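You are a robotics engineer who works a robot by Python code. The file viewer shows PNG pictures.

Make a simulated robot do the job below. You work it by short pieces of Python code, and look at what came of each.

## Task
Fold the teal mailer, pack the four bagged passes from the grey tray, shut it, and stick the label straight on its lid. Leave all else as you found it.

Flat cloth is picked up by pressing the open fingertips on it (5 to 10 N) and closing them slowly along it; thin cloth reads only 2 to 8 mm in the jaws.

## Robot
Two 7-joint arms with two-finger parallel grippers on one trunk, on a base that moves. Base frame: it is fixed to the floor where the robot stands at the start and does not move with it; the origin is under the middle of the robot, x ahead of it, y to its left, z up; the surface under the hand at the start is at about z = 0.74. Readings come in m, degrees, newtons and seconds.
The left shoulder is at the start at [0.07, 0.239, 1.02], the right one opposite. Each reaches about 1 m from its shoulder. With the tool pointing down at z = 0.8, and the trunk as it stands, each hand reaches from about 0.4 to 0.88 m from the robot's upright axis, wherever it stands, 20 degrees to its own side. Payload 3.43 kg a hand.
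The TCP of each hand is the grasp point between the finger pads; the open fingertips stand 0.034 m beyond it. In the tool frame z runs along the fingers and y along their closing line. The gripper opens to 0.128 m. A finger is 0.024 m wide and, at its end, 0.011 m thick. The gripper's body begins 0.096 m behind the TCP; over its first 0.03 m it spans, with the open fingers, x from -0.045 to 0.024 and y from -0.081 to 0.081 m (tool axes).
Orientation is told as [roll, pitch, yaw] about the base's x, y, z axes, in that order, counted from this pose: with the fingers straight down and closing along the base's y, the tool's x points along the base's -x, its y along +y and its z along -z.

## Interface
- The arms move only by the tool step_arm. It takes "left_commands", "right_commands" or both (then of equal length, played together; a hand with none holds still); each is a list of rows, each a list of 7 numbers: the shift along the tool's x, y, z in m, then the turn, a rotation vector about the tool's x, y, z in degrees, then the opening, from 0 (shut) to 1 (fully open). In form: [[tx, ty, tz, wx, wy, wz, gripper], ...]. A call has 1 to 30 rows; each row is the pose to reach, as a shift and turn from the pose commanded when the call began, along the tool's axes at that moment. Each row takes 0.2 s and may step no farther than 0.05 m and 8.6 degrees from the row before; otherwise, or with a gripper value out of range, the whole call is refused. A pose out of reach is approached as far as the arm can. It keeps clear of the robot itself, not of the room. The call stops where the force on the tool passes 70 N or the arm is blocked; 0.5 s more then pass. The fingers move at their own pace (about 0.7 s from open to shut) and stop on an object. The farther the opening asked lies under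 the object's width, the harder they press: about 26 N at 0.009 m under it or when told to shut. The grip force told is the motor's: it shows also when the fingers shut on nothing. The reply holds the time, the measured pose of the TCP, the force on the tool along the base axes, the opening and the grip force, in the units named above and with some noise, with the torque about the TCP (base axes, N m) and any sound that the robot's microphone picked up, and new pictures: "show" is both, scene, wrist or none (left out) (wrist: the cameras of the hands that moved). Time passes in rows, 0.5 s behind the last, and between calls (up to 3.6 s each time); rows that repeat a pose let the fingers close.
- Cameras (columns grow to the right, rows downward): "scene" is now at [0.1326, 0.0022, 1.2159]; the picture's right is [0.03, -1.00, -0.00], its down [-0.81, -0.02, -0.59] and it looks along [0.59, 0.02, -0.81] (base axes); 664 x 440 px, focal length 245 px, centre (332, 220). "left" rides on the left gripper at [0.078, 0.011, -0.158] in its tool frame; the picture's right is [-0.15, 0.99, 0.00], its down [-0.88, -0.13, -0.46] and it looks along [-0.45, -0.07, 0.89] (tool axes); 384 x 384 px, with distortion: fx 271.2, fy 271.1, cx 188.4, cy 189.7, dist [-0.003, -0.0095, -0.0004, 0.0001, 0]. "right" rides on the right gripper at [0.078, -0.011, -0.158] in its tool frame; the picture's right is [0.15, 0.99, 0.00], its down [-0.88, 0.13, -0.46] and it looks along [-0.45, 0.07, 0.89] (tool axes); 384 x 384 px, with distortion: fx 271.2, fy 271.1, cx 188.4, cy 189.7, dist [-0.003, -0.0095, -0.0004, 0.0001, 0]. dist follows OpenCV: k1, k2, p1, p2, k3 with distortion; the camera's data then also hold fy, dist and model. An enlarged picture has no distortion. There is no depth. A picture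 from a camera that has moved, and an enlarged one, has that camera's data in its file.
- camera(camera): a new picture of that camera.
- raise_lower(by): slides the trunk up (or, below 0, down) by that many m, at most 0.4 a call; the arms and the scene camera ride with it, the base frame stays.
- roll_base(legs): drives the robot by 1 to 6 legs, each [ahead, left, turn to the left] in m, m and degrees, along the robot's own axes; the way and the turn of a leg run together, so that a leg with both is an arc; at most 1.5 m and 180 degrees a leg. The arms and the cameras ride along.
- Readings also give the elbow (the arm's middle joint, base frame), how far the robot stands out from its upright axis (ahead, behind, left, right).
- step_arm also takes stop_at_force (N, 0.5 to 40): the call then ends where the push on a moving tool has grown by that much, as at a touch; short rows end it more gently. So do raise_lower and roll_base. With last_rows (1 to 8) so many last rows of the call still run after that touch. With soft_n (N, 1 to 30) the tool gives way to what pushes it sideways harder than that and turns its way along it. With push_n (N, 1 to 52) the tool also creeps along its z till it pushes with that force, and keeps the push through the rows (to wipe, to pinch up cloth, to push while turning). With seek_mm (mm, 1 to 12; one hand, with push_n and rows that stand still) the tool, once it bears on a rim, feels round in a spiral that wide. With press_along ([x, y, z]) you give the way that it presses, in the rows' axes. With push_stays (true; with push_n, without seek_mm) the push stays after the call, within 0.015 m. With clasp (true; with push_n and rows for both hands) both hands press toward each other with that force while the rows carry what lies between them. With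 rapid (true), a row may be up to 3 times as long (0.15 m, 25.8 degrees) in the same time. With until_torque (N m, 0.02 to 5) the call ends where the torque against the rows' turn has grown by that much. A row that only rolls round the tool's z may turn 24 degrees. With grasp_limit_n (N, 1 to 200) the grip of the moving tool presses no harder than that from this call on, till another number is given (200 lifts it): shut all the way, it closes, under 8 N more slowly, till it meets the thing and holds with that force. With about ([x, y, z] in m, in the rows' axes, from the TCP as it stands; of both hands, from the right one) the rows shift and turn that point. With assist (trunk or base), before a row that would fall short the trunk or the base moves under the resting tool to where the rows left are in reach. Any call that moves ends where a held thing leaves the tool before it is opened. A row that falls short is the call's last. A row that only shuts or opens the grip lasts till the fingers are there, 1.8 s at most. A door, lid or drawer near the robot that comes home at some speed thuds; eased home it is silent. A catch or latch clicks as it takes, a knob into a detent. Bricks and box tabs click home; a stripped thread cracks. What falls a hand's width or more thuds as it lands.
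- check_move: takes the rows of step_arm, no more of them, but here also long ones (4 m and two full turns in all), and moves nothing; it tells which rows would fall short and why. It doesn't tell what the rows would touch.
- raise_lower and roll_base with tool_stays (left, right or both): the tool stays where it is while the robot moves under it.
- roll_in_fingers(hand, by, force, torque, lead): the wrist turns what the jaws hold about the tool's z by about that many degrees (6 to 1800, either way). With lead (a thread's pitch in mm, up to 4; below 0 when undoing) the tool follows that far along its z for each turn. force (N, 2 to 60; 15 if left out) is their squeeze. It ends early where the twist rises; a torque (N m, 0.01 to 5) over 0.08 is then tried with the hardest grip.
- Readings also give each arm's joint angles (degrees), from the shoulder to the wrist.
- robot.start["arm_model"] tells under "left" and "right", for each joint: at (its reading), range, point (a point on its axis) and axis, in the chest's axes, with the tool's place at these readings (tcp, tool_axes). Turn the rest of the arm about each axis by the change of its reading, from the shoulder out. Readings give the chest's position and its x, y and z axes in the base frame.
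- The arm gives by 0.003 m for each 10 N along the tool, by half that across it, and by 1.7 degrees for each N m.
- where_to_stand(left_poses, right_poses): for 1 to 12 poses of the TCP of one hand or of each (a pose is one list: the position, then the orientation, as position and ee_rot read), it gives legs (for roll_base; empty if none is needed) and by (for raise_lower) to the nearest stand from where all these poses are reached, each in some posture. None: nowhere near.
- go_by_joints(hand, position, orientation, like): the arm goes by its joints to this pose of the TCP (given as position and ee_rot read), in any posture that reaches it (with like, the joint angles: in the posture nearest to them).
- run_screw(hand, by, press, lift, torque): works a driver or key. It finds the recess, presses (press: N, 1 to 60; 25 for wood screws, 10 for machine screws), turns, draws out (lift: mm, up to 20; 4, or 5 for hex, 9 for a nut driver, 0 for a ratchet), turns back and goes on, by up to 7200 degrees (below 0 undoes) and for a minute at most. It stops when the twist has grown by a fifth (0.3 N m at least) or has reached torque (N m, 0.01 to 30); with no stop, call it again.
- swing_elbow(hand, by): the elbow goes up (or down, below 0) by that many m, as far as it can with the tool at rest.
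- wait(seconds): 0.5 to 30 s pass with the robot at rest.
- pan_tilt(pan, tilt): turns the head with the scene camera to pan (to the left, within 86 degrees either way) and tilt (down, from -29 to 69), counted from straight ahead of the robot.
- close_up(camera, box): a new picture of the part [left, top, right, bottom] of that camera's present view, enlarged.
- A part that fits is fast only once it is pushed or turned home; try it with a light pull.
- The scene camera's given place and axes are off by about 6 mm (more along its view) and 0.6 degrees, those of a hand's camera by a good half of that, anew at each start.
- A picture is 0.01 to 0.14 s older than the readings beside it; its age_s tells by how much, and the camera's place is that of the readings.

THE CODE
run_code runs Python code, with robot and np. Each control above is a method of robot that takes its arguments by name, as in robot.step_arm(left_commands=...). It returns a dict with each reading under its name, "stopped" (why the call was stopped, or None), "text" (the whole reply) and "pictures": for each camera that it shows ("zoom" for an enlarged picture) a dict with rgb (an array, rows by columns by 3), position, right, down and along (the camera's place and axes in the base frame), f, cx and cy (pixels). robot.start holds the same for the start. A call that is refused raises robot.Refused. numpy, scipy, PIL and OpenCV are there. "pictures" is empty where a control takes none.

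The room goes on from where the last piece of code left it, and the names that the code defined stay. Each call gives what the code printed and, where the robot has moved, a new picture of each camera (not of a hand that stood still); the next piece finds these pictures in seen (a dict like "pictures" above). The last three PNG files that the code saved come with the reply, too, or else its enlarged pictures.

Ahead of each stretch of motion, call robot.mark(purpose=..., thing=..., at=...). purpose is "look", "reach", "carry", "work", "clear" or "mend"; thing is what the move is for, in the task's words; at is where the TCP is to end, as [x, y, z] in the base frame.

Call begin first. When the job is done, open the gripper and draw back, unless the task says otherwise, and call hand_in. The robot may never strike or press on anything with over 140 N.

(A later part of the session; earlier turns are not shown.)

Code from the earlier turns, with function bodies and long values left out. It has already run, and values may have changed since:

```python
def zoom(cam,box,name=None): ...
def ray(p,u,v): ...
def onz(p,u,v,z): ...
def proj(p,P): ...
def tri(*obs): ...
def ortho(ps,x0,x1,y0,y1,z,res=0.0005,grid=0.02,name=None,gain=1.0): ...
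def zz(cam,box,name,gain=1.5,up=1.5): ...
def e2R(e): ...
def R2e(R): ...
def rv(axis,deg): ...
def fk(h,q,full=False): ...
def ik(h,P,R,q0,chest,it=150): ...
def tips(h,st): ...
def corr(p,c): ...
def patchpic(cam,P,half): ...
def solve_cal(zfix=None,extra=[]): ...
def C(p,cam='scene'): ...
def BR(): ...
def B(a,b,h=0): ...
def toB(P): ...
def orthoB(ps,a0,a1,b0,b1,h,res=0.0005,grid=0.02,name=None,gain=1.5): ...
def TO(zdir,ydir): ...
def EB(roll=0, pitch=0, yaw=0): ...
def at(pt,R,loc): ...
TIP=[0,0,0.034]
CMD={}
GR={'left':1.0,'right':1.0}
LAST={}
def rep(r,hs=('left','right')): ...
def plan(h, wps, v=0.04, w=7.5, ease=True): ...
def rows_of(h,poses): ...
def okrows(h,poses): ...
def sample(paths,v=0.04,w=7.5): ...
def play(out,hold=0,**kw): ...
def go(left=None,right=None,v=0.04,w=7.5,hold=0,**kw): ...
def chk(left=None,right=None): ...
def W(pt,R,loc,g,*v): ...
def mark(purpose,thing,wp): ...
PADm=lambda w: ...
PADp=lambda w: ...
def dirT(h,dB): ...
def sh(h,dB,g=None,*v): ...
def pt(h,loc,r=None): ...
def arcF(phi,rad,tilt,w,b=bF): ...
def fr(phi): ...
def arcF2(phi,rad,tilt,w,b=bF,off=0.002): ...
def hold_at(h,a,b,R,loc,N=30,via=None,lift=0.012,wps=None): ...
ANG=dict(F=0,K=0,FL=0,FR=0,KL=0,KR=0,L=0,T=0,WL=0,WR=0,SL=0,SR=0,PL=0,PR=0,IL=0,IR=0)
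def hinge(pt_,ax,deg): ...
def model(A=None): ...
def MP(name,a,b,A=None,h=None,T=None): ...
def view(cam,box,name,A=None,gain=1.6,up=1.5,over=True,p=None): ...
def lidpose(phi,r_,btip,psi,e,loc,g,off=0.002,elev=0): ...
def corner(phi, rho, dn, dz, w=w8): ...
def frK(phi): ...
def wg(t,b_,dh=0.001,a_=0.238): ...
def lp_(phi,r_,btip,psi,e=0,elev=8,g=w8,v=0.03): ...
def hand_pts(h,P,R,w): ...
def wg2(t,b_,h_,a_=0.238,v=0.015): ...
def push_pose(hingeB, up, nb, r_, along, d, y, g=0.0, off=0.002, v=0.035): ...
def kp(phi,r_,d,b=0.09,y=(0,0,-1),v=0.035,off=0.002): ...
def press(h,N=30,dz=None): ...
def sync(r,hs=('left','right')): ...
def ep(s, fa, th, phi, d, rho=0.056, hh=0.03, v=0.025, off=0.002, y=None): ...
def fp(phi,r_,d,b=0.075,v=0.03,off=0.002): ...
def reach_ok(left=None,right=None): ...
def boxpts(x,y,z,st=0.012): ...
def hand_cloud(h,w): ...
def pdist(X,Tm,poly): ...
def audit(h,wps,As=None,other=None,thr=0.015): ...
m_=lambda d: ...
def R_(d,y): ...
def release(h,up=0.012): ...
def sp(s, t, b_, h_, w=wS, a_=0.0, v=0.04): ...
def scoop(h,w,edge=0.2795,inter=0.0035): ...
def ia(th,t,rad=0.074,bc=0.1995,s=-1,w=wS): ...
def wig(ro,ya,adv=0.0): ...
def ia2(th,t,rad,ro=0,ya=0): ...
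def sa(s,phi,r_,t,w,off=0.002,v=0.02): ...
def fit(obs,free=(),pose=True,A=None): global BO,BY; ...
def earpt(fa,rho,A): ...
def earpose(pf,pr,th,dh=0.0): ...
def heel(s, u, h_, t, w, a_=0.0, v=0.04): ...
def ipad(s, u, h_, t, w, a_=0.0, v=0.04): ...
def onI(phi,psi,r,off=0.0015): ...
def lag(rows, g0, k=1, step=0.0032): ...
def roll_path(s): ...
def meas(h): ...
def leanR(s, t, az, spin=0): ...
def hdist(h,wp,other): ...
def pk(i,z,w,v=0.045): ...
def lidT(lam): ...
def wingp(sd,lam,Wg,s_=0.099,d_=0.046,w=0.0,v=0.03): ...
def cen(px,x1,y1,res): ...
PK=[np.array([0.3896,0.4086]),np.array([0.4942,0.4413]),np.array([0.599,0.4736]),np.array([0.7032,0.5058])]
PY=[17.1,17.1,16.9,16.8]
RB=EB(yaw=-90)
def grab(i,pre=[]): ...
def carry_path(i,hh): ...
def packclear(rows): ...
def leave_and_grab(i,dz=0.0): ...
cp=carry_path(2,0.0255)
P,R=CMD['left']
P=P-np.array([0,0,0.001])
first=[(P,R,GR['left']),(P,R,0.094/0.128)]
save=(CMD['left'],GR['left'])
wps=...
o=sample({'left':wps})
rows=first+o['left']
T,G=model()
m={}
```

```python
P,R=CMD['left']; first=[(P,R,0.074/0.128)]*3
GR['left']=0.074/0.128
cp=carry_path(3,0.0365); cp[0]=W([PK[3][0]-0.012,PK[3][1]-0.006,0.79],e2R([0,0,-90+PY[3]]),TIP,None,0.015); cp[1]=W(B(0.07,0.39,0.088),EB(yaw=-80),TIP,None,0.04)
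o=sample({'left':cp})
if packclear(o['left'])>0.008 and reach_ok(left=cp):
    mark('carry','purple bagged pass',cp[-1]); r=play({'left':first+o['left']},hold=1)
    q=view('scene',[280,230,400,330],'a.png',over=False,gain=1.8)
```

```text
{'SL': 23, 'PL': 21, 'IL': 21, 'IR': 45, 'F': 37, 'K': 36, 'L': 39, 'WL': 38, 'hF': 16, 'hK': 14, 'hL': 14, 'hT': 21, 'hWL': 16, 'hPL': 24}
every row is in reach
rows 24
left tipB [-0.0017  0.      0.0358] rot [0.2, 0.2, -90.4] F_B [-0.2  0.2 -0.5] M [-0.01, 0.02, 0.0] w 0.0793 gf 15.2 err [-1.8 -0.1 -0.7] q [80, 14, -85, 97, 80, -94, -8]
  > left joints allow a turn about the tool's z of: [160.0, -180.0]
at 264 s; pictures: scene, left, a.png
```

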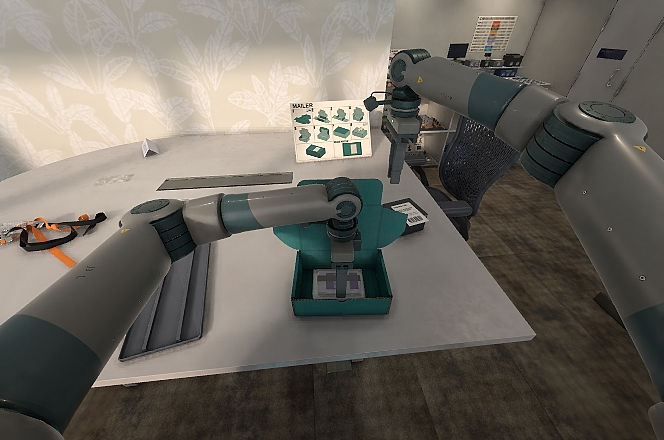

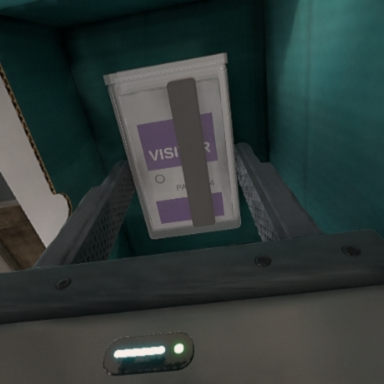

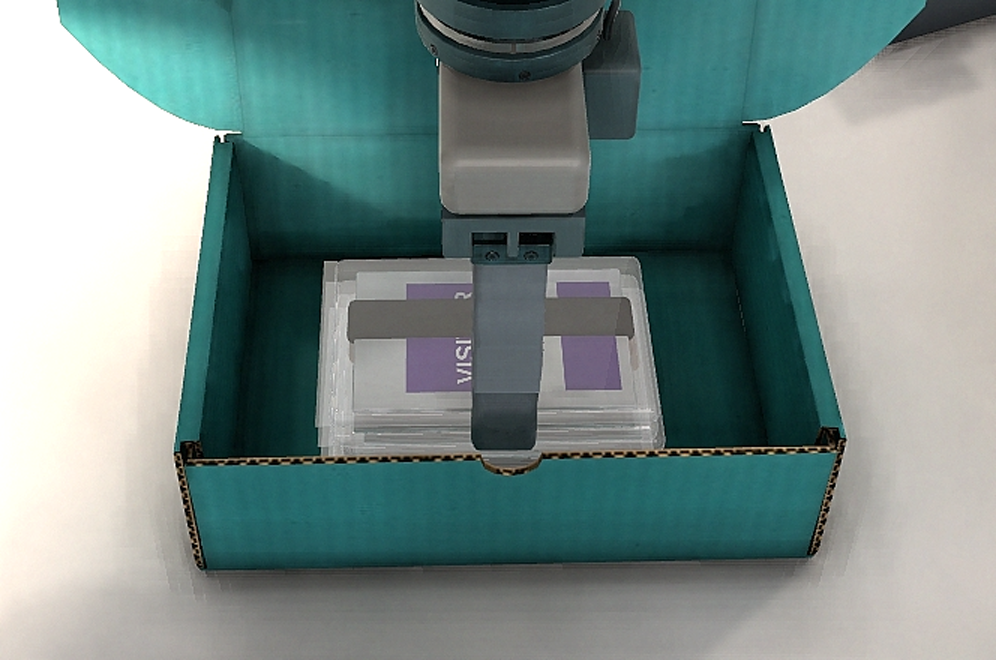

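```python
ch=np.array(LAST['chest position'])
for dx,dz in[(-0.11,0),(-0.11,-0.04),(-0.10,-0.04),(-0.11,-0.08)]:
    print('base',dx,'trunk',dz)
    for h,sd in(('left',1),('right',-1)):
        qq=[100,18,-86,54,-86,102,-54] if sd<0 else [100,18,-86,54,86,-102,-30]; o_=''
        for lam,Wg,s_ in[(92.5,0,.15),(92.5,0,.099),(92.5,95,.099),(60,95,.099),(36,92,.099),(36,92,.145)]:
            wp=wingp(sd,lam,Wg,s_); qq,e,m,pts=ik(h,wp[0],wp[1],qq,ch+[dx,0,dz]); o_+=' | e%.3f m%2d el%3d'%(e,m,qq[3])
        print('  ',h,o_,qq.round())
P,R=CMD['left']; first=[(P,R,0.092/0.128)]
save=GR['left']; GR['left']=0.092/0.128
wps=[W(B(0,0.002,0.07),RB,TIP,0.092,0.03),W(B(0.0,0.06,0.15),RB,TIP,0.06,0.045),W(B(0.025,0.14,0.222),RB,TIP,0.026,0.045),wingp(1,92.5,0,0.155,w=0.026,v=0.035)]
o=sample({'left':wps}); GR['left']=save; rows=lag(first+o['left'],save,k=0)
audit('left',[(p,r_,g_*0.128) for p,r_,g_ in rows],thr=0.02)
```

```text
base -0.11 trunk 0
   left  | e0.000 m16 el 48 | e0.000 m20 el 52 | e0.000 m22 el 65 | e0.000 m32 el111 | e0.000 m17 el126 | e0.000 m10 el133 [  83.   28.  -98.  134.   25. -101.  105.]
   right  | e0.000 m19 el 49 | e0.000 m23 el 53 | e0.000 m25 el 67 | e0.000 m30 el113 | e0.000 m 6 el129 | e0.000 m 7 el136 [  89.   34. -106.  136. -155.   94.  108.]
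base -0.11 trunk -0.04
   left  | e0.000 m13 el 44 | e0.000 m17 el 49 | e0.000 m20 el 63 | e0.000 m32 el111 | e0.000 m15 el128 | e0.000 m 9 el134 [  92.   28. -101.  135.   33.  -99.  110.]
   right  | e0.000 m17 el 45 | e0.000 m20 el 51 | e0.000 m23 el 65 | e0.000 m30 el113 | e0.000 m11 el130 | e0.000 m 6 el137 [  95.   34. -105.  138. -148.   94.  109.]
base -0.1 trunk -0.04
   left  | e0.000 m14 el 48 | e0.000 m18 el 53 | e0.000 m20 el 66 | e0.000 m31 el112 | e0.000 m14 el129 | e0.000 m 7 el136 [  93.   27. -103.  137.   34. -100.  112.]
   right  | e0.000 m17 el 50 | e0.000 m21 el 55 | e0.000 m24 el 68 | e0.000 m28 el115 | e0.000 m11 el132 | e0.000 m 4 el139 [  95.   34. -105.  139. -148.   95.  110.]
base -0.11 trunk -0.08
   left  | e0.000 m10 el 38 | e0.000 m14 el 46 | e0.000 m17 el 60 | e0.000 m32 el110 | e0.000 m14 el129 | e0.000 m 8 el135 [ 100.   27. -102.  135.   40.  -96.  112.]
   right  | e0.000 m13 el 40 | e0.000 m18 el 48 | e0.000 m21 el 62 | e0.000 m31 el112 | e0.000 m12 el131 | e0.000 m 5 el138 [ 101.   35. -104.  138. -142.   93.  109.]
[ 88  13 -98  96  88 -82  -7] e0.000 elbz 1.09 tip [0.    0.    0.037] bodyh 0.167  f-F:19 f-K:17 f-L:17 BODY-L:18
[ 91  13 -98  96  91 -82  -7] e0.000 elbz 1.12 tip [-0.     0.001  0.061] bodyh 0.191  f-L:18 BODY-L:19
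[ 94  15 -98  97  94 -83  -8] e0.000 elbz 1.14 tip [-0.    0.01  0.09] bodyh 0.220 
[ 98  18 -97 100  97 -84  -9] e0.000 elbz 1.16 tip [-0.     0.035  0.123] bodyh 0.253 
[101  21 -97 102 100 -85 -11] e0.000 elbz 1.19 tip [0.    0.063 0.153] bodyh 0.283 
[104  25 -97 102 103 -86 -14] e0.000 elbz 1.21 tip [0.005 0.094 0.183] bodyh 0.313 
[107  28 -97 101 105 -88 -18] e0.000 elbz 1.22 tip [0.015 0.125 0.209] bodyh 0.339 
[108  29 -98  98 106 -89 -22] e0.000 elbz 1.23 tip [0.028 0.142 0.224] bodyh 0.354 
[108  28 -98  92 107 -91 -27] e0.000 elbz 1.23 tip [0.053 0.15  0.231] bodyh 0.360 
[107  25 -98  83 108 -93 -34] e0.000 elbz 1.23 tip [0.087 0.153 0.234] bodyh 0.361
at 264 s; pictures: none, as the robot has not moved
```

```python
if reach_ok(left=wps):
    mark('reach','lid wing of the teal mailer',wps[-1]); r=play({'left':rows})
    robot.mark(purpose='reach',thing='lid wings of the teal mailer',at=[float(x) for x in CMD['left'][0]])
    r=robot.roll_base(legs=[[-0.11,0,0]],tool_stays='left'); print(r['text']); sync(r); rep(r)
    q=view('scene',[240,130,440,320],'a.png',over=True)
```

```text
every row is in reach
rows 10
left tipB [0.0852 0.153  0.234 ] rot [-2.3, 0.0, -90.3] F_B [ 0.7  0.7 -0.1] M [-0.03, -0.01, -0.01] w 0.0268 gf 0.1 err [-1.6 -0.  -0.2] q [99, 26, -84, 84, 99, -102, -31]
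  > left joints allow a turn about the tool's z of: [140.0, -210.0]
clock: 270.6
left_position: [0.5782, 0.132, 1.007]
left_ee_rot: [-2.3, -0.1, -90.4]
left_wrist_force: [-0.6, 0.2, 0.3]
left_moment: [0.0, 0.03, -0.02]
left_grip_width: 0.0268
left_gripper_force: 0.0
left_joint angles: [99.7, 13.2, -85.6, 49.7, 94.3, -102.8, -52.9]
left_elbow: [0.2966, 0.3067, 1.1822]
right_position: [0.5797, -0.1743, 1.0085]
right_ee_rot: [-0.5, -0.5, -89.6]
right_wrist_force: [0.4, 0.2, 0.9]
right_moment: [-0.02, -0.01, 0.04]
right_grip_width: 0.0254
right_gripper_force: 0.0
right_joint angles: [100.8, 18.3, -88.0, 54.2, -85.0, 100.7, -53.9]
right_elbow: [0.2899, -0.3413, 1.1836]
trunk travel left (down, up): [-0.587, 0.353]
robot x, y, heading: [-0.1893, 0.0012, 0.0]
stands out: [0.839, 0.299, 0.382, 0.418]
chest position: [-0.1835, -0.001, 1.1065]
chest axes: [[1.0, 0.0, -0.0057], [0.0, 1.0, 0.0001], [0.0057, -0.0001, 1.0]]
head pan, tilt: [-0.1, 38.0]
left tipB [0.0881 0.1519 0.2332] rot [-2.3, -0.1, -90.4] F_B [-0.6  0.2  0.3] M [0.0, 0.03, -0.02] w 0.0268 gf 0.0 err [0. 0. 0.] q [100, 13, -86, 50, 94, -103, -53]
right tipB [ 0.0895 -0.1546  0.2347] rot [-0.5, -0.5, -89.6] F_B [0.4 0.2 0.9] M [-0.02, -0.01, 0.04] w 0.0254 gf 0.0 err [0. 0. 0.] q [101, 18, -88, 54, -85, 101, -54]
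at 271 s; pictures: scene, right, left, a.png
```

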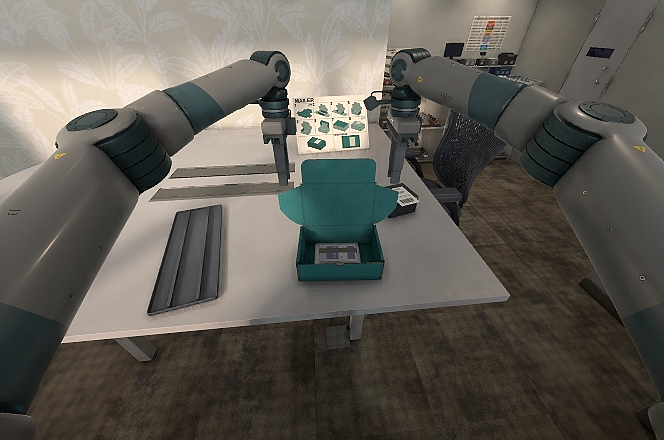

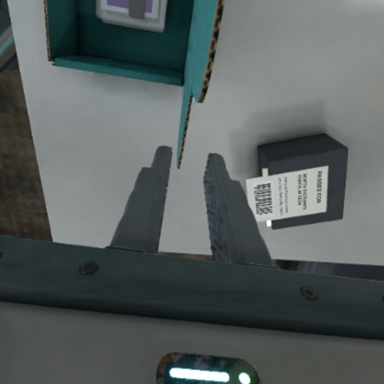

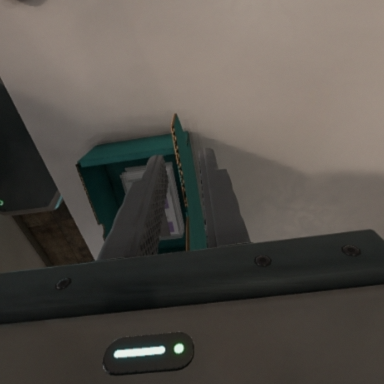

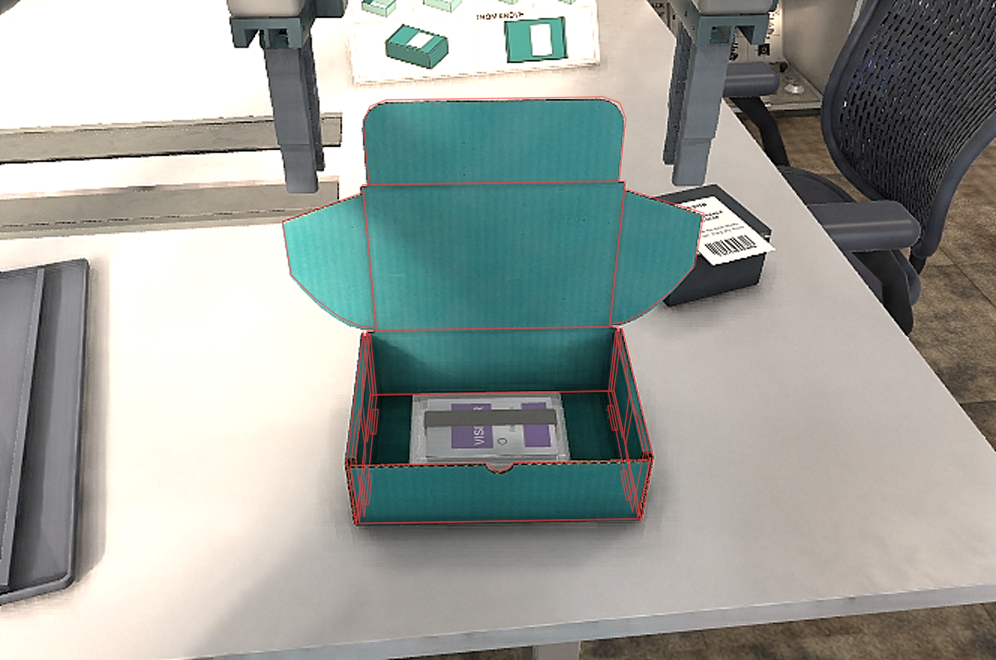

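```python
lab_r=view('right',[235,120,355,240],'a.png',over=False,up=2.2,gain=1.2)
lab_s=view('scene',[380,175,425,220],'d.png',over=False,gain=1.0)
wr=view('right',[30,0,250,220],'b.png',over=True,up=2.0,gain=1.8)
wl=view('left',[60,80,260,280],'c.png',over=True,up=2.0,gain=1.8)
```

```text
at 271 s; pictures: d.png, b.png, c.png
```

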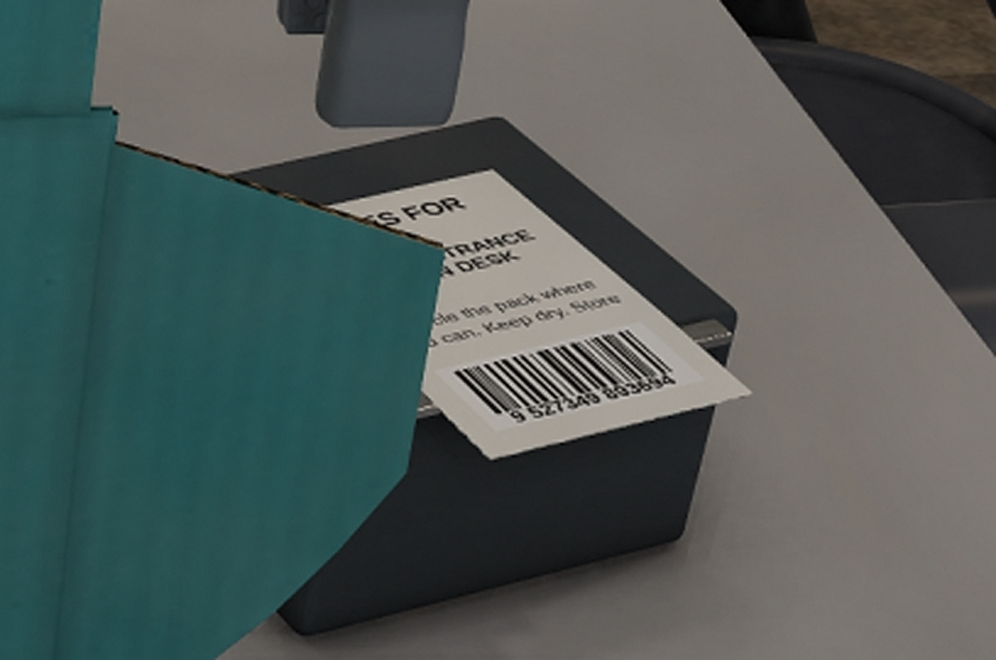

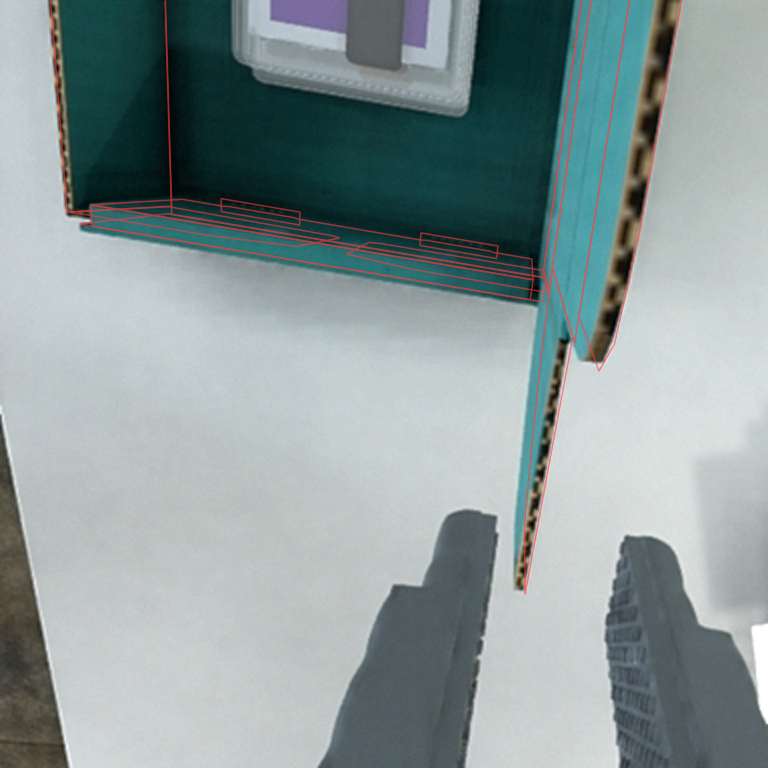

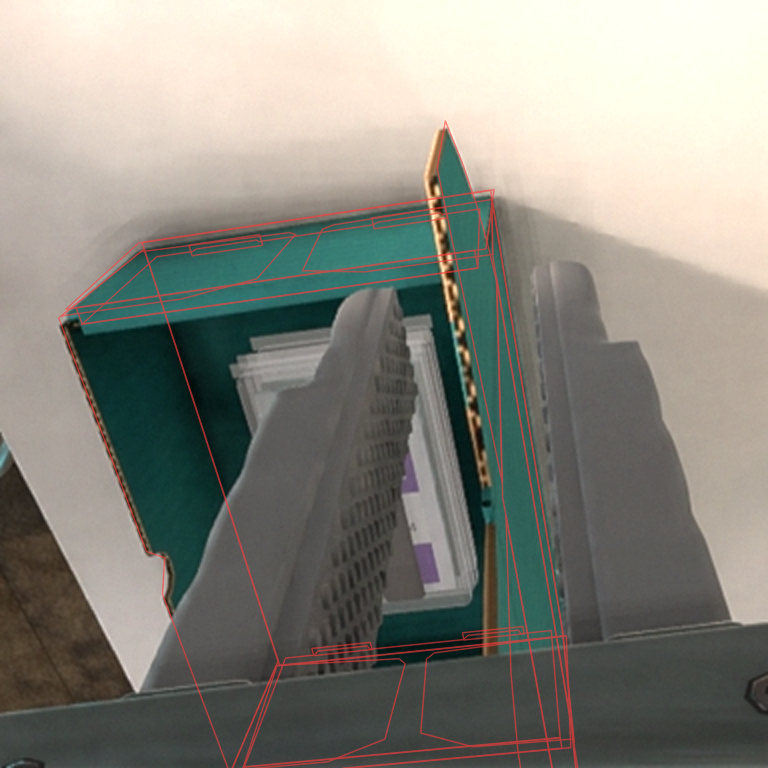

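```python
obs=[(wr,'WR',.273,-.176,520,588),(wr,'F',-.155,-.1155,68,214),(wr,'SR',-.078,-.197,81,226),(wl,'WL',.273,.176,430,177),(wl,'WL',.220,.176,444,129),(wl,'F',-.155,.1155,66,325),
(q,'WL',.273,.176,283,222),(q,'L',.304,.107,361,185),(q,'L',.304,-.107,624,182),(q,'F',-.155,.1155,351,466),(q,'F',-.155,-.1155,649,459),(q,'base',-.0765,.1185,356,524),(q,'base',-.0765,-.1185,641,518),(lab_s,'WR',.273,-.176,443,247)]
fit(obs,free=['L','WL','WR','F'])
lam0=180-ANG['K']-ANG['L']; print(lam0)
def wing_wps(sd):
    W0=ANG['WL' if sd>0 else 'WR']
    a=[wingp(sd,lam0,W0,0.099,w=0.026,v=0.02)]
    b=[wingp(sd,lam0,g,0.099,w=0.0) for g in np.linspace(W0,94,7)[1:]]
    return a,b
for h,sd in(('left',1),('right',-1)):
    a,b=wing_wps(sd); k='WL' if sd>0 else 'WR'
    audit(h,a+b,[None]+[{k:g} for g in np.linspace(ANG[k],94,7)[1:]],thr=0.02)
```

```text
BO [ 0.4899 -0.0205  0.7398] BY 0.31 {'L': -0.1, 'WL': 4.7, 'WR': 2.3, 'F': 86.3} res [-0.6  5.4  3.1  0.1  1.4 -0.3  0.7 -7.  -4.4 -6.1 -4.8 -6.2 -0.5  0.3
  1.9 -0.7  1.2 -1.7 -0.3 -1.4  1.4  0.3  0.7 -0.8  0.3  0.  10.  -3.6]
92.61991876490157
[ 98  15 -95  54 100 -95 -46] e0.000 elbz 1.17 tip [0.081 0.153 0.178] bodyh 0.305  BODY-T:18 f-WL:12
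[ 99  16 -95  58 101 -94 -29] e0.000 elbz 1.17 tip [0.069 0.15  0.179] bodyh 0.305  BODY-T:17 f-WL:0
[ 99  17 -96  61 101 -94 -11] e0.000 elbz 1.17 tip [0.058 0.145 0.18 ] bodyh 0.306  BODY-T:16 f-WL:0
[100  18 -96  64 102 -93   6] e0.000 elbz 1.18 tip [0.05  0.137 0.18 ] bodyh 0.306  BODY-T:15 f-WL:0
[100  17 -96  65 102 -93  22] e0.000 elbz 1.18 tip [0.043 0.127 0.18 ] bodyh 0.307  BODY-T:13 f-WL:0
[100  16 -96  66 102 -93  39] e0.000 elbz 1.18 tip [0.039 0.116 0.18 ] bodyh 0.308  BODY-T:10 f-WL:0
[100  15 -96  65 102 -93  54] e0.000 elbz 1.18 tip [0.039 0.104 0.18 ] bodyh 0.308  BODY-T:8 f-WL:0
[ 101   18 -102   54  -75   92  -53] e0.000 elbz 1.18 tip [ 0.083 -0.153  0.178] bodyh 0.305  f-WR:12
[ 102   19 -102   59  -75   91  -35] e0.000 elbz 1.19 tip [ 0.071 -0.151  0.179] bodyh 0.306  f-WR:0
[ 102   20 -102   62  -74   90  -17] e0.000 elbz 1.19 tip [ 0.06  -0.146  0.179] bodyh 0.306  f-WR:0
[ 103   21 -103   65  -74   90    1] e0.000 elbz 1.19 tip [ 0.05  -0.138  0.18 ] bodyh 0.307  f-WR:0
[ 103   21 -103   67  -74   90   18] e0.000 elbz 1.19 tip [ 0.043 -0.128  0.18 ] bodyh 0.308  f-WR:0
[ 103   20 -103   68  -74   89   34] e0.000 elbz 1.20 tip [ 0.039 -0.116  0.18 ] bodyh 0.309  f-WR:0
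[ 103   19 -102   67  -73   89   50] e0.000 elbz 1.20 tip [ 0.039 -0.104  0.18 ] bodyh 0.309  BODY-T:19 f-WR:0
at 271 s; pictures: none, as the robot has not moved
```

```python
SP=0.101
aL=[wingp(1,lam0,ANG['WL']-1,SP,w=0.026,v=0.02)]; aR=[wingp(-1,lam0,ANG['WR']-1,SP,w=0.026,v=0.02)]
GR['left']=GR['right']=0.026/0.128
if reach_ok(left=aL,right=aR):
    mark('reach','lid wings of the teal mailer',aL[-1]); r=go(left=aL,right=aR)
    wr=view('right',[80,60,280,260],'b.png',over=True,up=1.6,gain=1.8)
    wl=view('left',[80,60,280,260],'c.png',over=True,up=1.6,gain=1.8)
```

```text
every row is in reach
rows 3
left tipB [0.0817 0.1527 0.1813] rot [-2.5, 0.1, -85.9] F_B [-0.1  0.  -0.3] M [0.02, 0.03, 0.01] w 0.0268 gf 0.1 err [ 0.1 -0.2  0.9] q [95, 16, -86, 55, 92, -99, -46]
right tipB [ 0.0831 -0.1537  0.1819] rot [-2.6, 0.0, -90.8] F_B [-0.8 -0.8 -0.3] M [0.01, -0.01, -0.02] w 0.0254 gf 0.0 err [-0.5 -0.7  1.6] q [97, 19, -89, 56, -85, 98, -52]
  > left joints allow a turn about the tool's z of: [120.0, -220.0]
  > right joints allow a turn about the tool's z of: [220.0, -110.0]
at 272 s; pictures: scene, right, left, b.png, c.png
```

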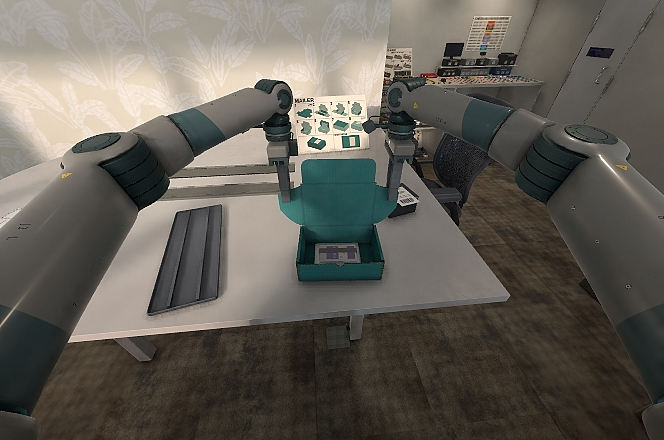

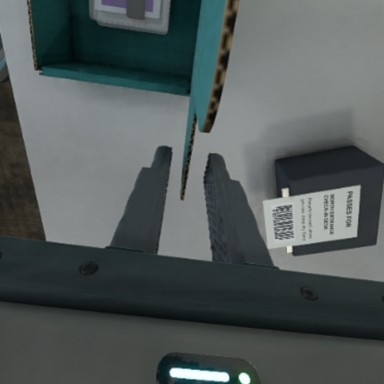

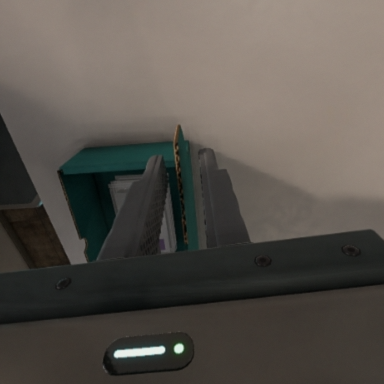

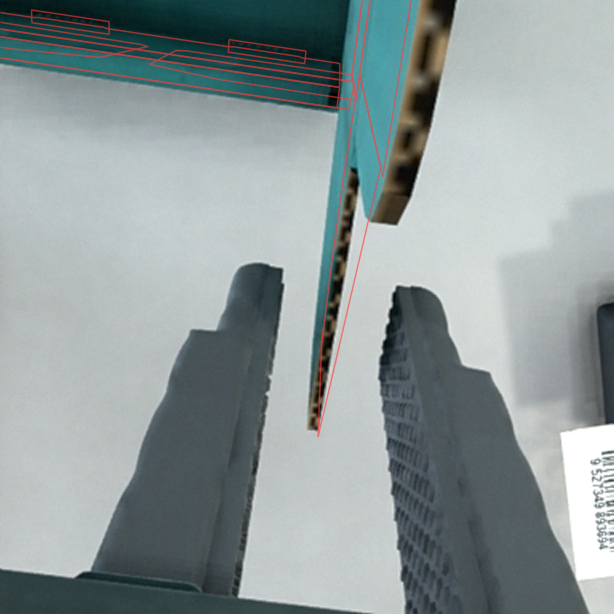

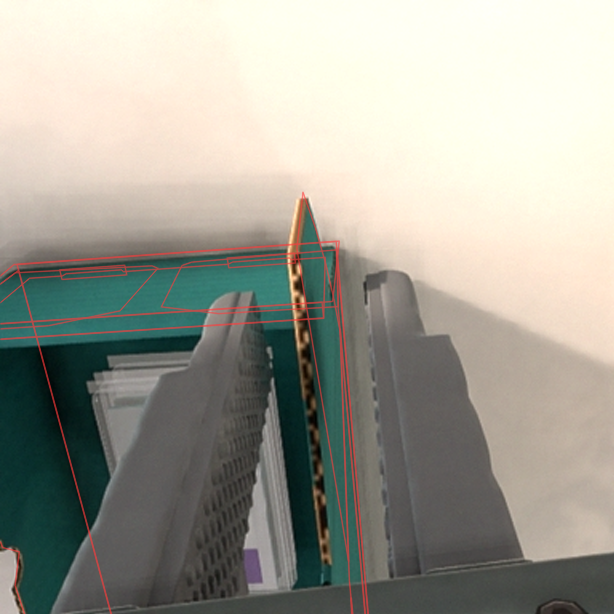

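```python
lab_r2=view('right',[250,140,384,274],'a.png',over=False,up=2.2,gain=1.1)
def arcrows(seq):  # seq of (lam,WL,WR,s,w)
    return {h:[(*wingp(sd,l,(wl_ if sd>0 else wr_),s_)[:2],w_/0.128) for l,wl_,wr_,s_,w_ in seq] for h,sd in(('left',1),('right',-1))}
w0l,w0r=ANG['WL']-1,ANG['WR']-1
seq=[(lam0,w0l,w0r,SP,0)]*2+[(lam0,w0l+(94-w0l)*f,w0r+(94-w0r)*f,SP,0) for f in np.linspace(0,1,14)[1:]]
o=arcrows(seq)
if reach_ok(left=[(P,R,0) for P,R,g in o['left'][2::3]],right=[(P,R,0) for P,R,g in o['right'][2::3]]):
    mark('work','lid wings of the teal mailer',o['left'][-1]); r=play(o)
    ANG.update(WL=94,WR=94)
    q=view('scene',[260,130,420,300],'b.png',over=True)
```

```text
every row is in reach
rows 15
left tipB [0.0373 0.1034 0.1844] rot [0.1, 2.7, 4.3] F_B [ 0.9  0.5 -1.5] M [-0.01, 0.03, -0.12] w 0.0018 gf 25.4 err [-1.3 -0.4  2. ] q [97, 16, -88, 67, 96, -98, 56]
right tipB [ 0.0381 -0.1043  0.1826] rot [0.1, -2.6, 176.2] F_B [ 0.3 -0.   0.9] M [-0.05, 0.0, 0.08] w 0.0016 gf 26.1 err [-0.7 -0.6  0.2] q [98, 20, -90, 69, -82, 97, 53]
  > left joints allow a turn about the tool's z of: [220.0, -120.0]
  > right joints allow a turn about the tool's z of: [120.0, -220.0]
at 276 s; pictures: scene, right, left, a.png, b.png
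```

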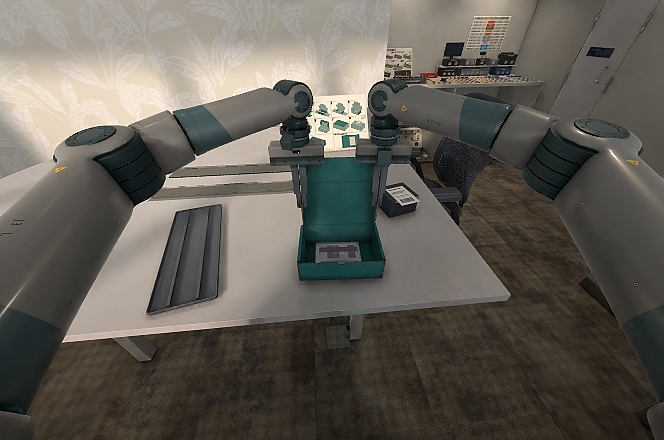

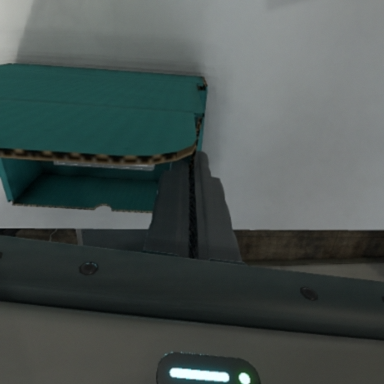

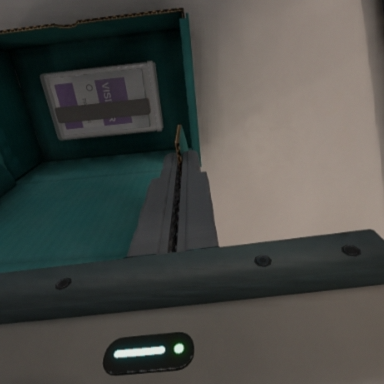

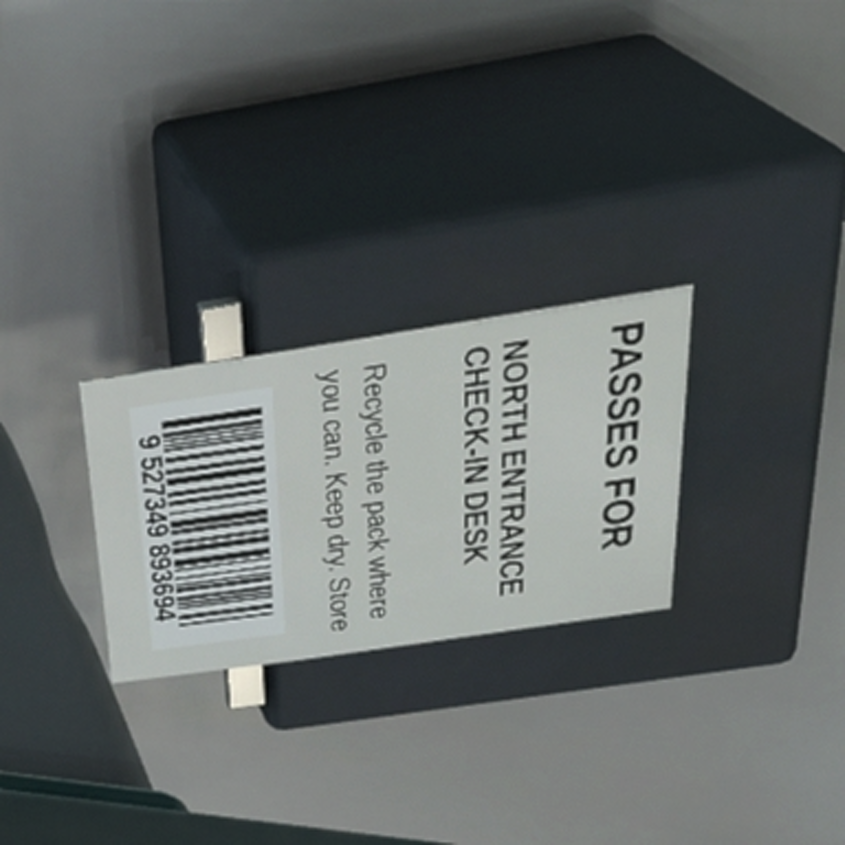

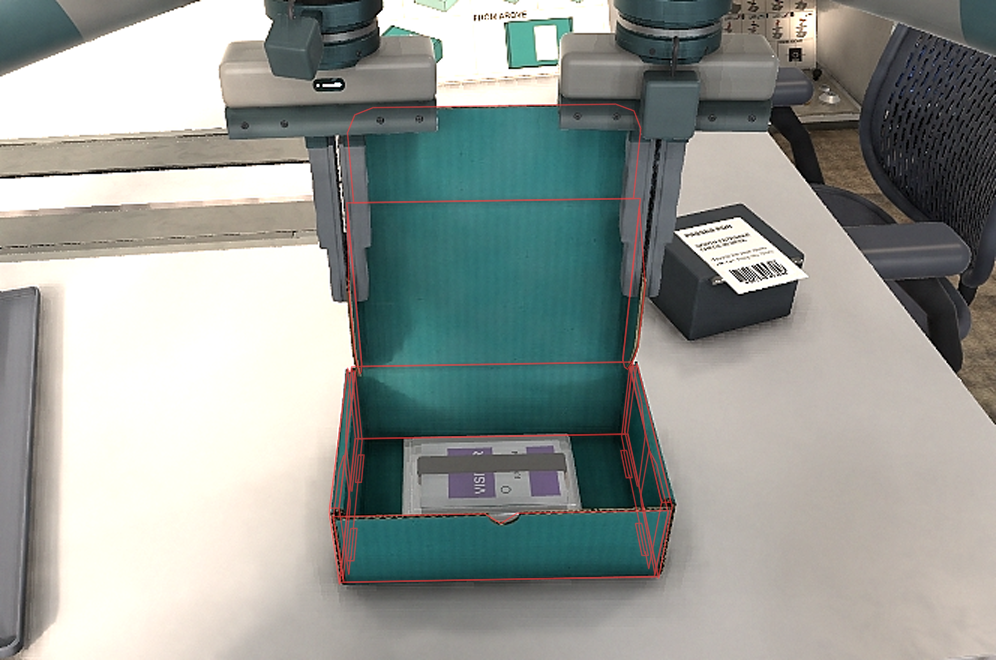

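```python
lams=np.linspace(lam0,35,13)[1:]
seq=[(l,94,94,SP-0.0015,0) for l in lams]; o=arcrows(seq)
if reach_ok(left=[(P,R,0) for P,R,g in o['left']],right=[(P,R,0) for P,R,g in o['right']]):
    o1={h:v[:6] for h,v in o.items()}
    mark('work','lid of the teal mailer',o1['left'][-1]); r=play(o1)
    ANG.update(L=180-ANG['K']-lams[5])
    q=view('scene',[260,150,420,310],'b.png',over=True)
    wl=view('left',[60,0,300,240],'c.png',over=False,up=1.8,gain=2.5)
```

```text
every row is in reach
rows 6
left tipB [-0.0067  0.1052  0.1513] rot [-1.8, -26.5, 4.6] F_B [0.8 1.2 2.5] M [0.2, -0.45, 0.03] w 0.0018 gf 25.7 err [-1.7  1.4  2.7] q [95, 28, -92, 109, 68, -85, 87]
right tipB [-0.0066 -0.1033  0.1478] rot [-2.0, 26.7, 176.0] F_B [ 0.4 -0.5  3.1] M [0.07, 0.11, 0.03] w 0.0016 gf 26.7 err [-1.7  0.5 -0.8] q [97, 33, -95, 111, -112, 81, 84]
  > left joints allow a turn about the tool's z of: [260.0, -90.0]
  > right joints allow a turn about the tool's z of: [110.0, -260.0]
at 278 s; pictures: scene, right, left, b.png, c.png
```

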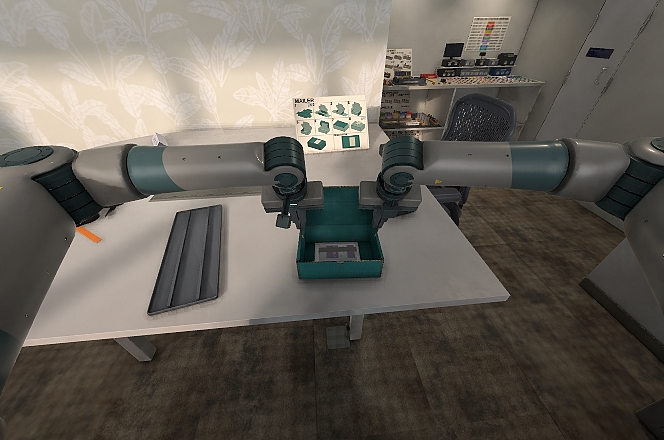

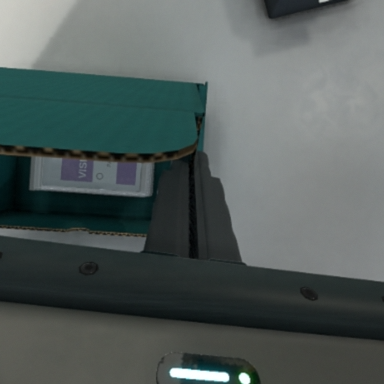

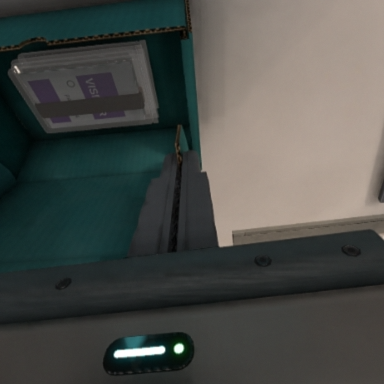

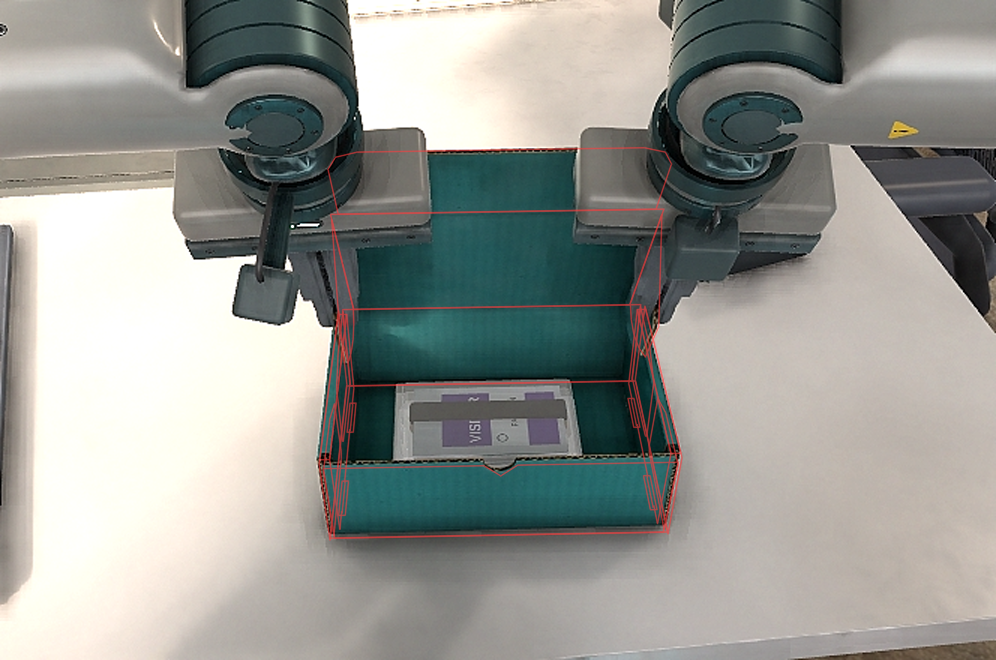

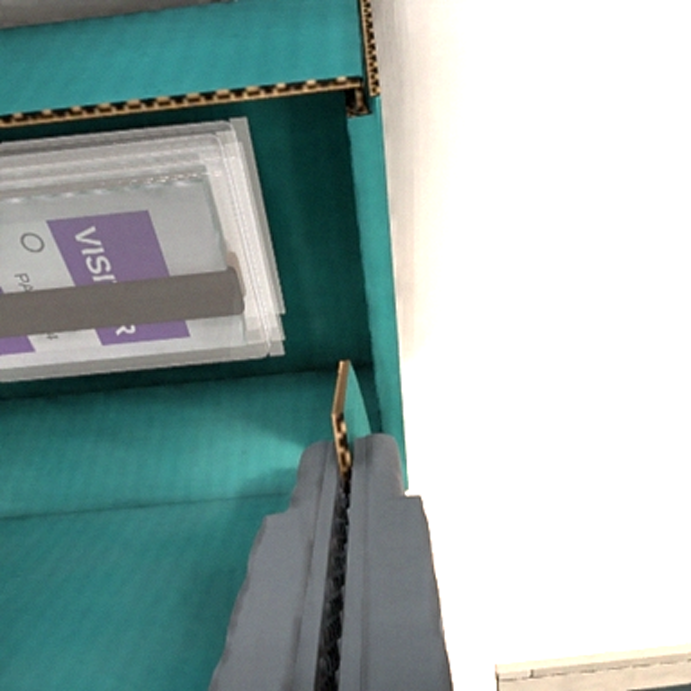

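```python
o2={h:v[6:] for h,v in o.items()}
mark('work','lid of the teal mailer',o2['left'][-1]); r=play(o2)
ANG.update(L=180-ANG['K']-35)
q=view('scene',[260,150,420,310],'b.png',over=True)
wl=view('left',[60,0,300,240],'c.png',over=False,up=1.8,gain=2.5)
wr=view('right',[60,40,300,280],'a.png',over=False,up=1.8,gain=2.5)
```

```text
rows 6
left tipB [-0.0288  0.1045  0.101 ] rot [-5.7, -55.1, 7.3] F_B [ 1.6 -0.8  3.4] M [0.14, -0.05, 0.02] w 0.0018 gf 25.6 err [-1.   0.7  2. ] q [86, 28, -105, 128, 22, -94, 110]
right tipB [-0.0293 -0.1027  0.0995] rot [-5.6, 55.1, 173.5] F_B [-1.1 -1.6  0.2] M [-0.02, -0.16, 0.06] w 0.0016 gf 25.6 err [-1.5  1.   0.5] q [86, 34, -106, 130, -160, 90, 108]
  > left joints allow a turn about the tool's z of: [320.0, -150.0]
  > right joints allow a turn about the tool's z of: [80.0, -320.0]
at 279 s; pictures: scene, right, left, b.png, c.png, a.png
```

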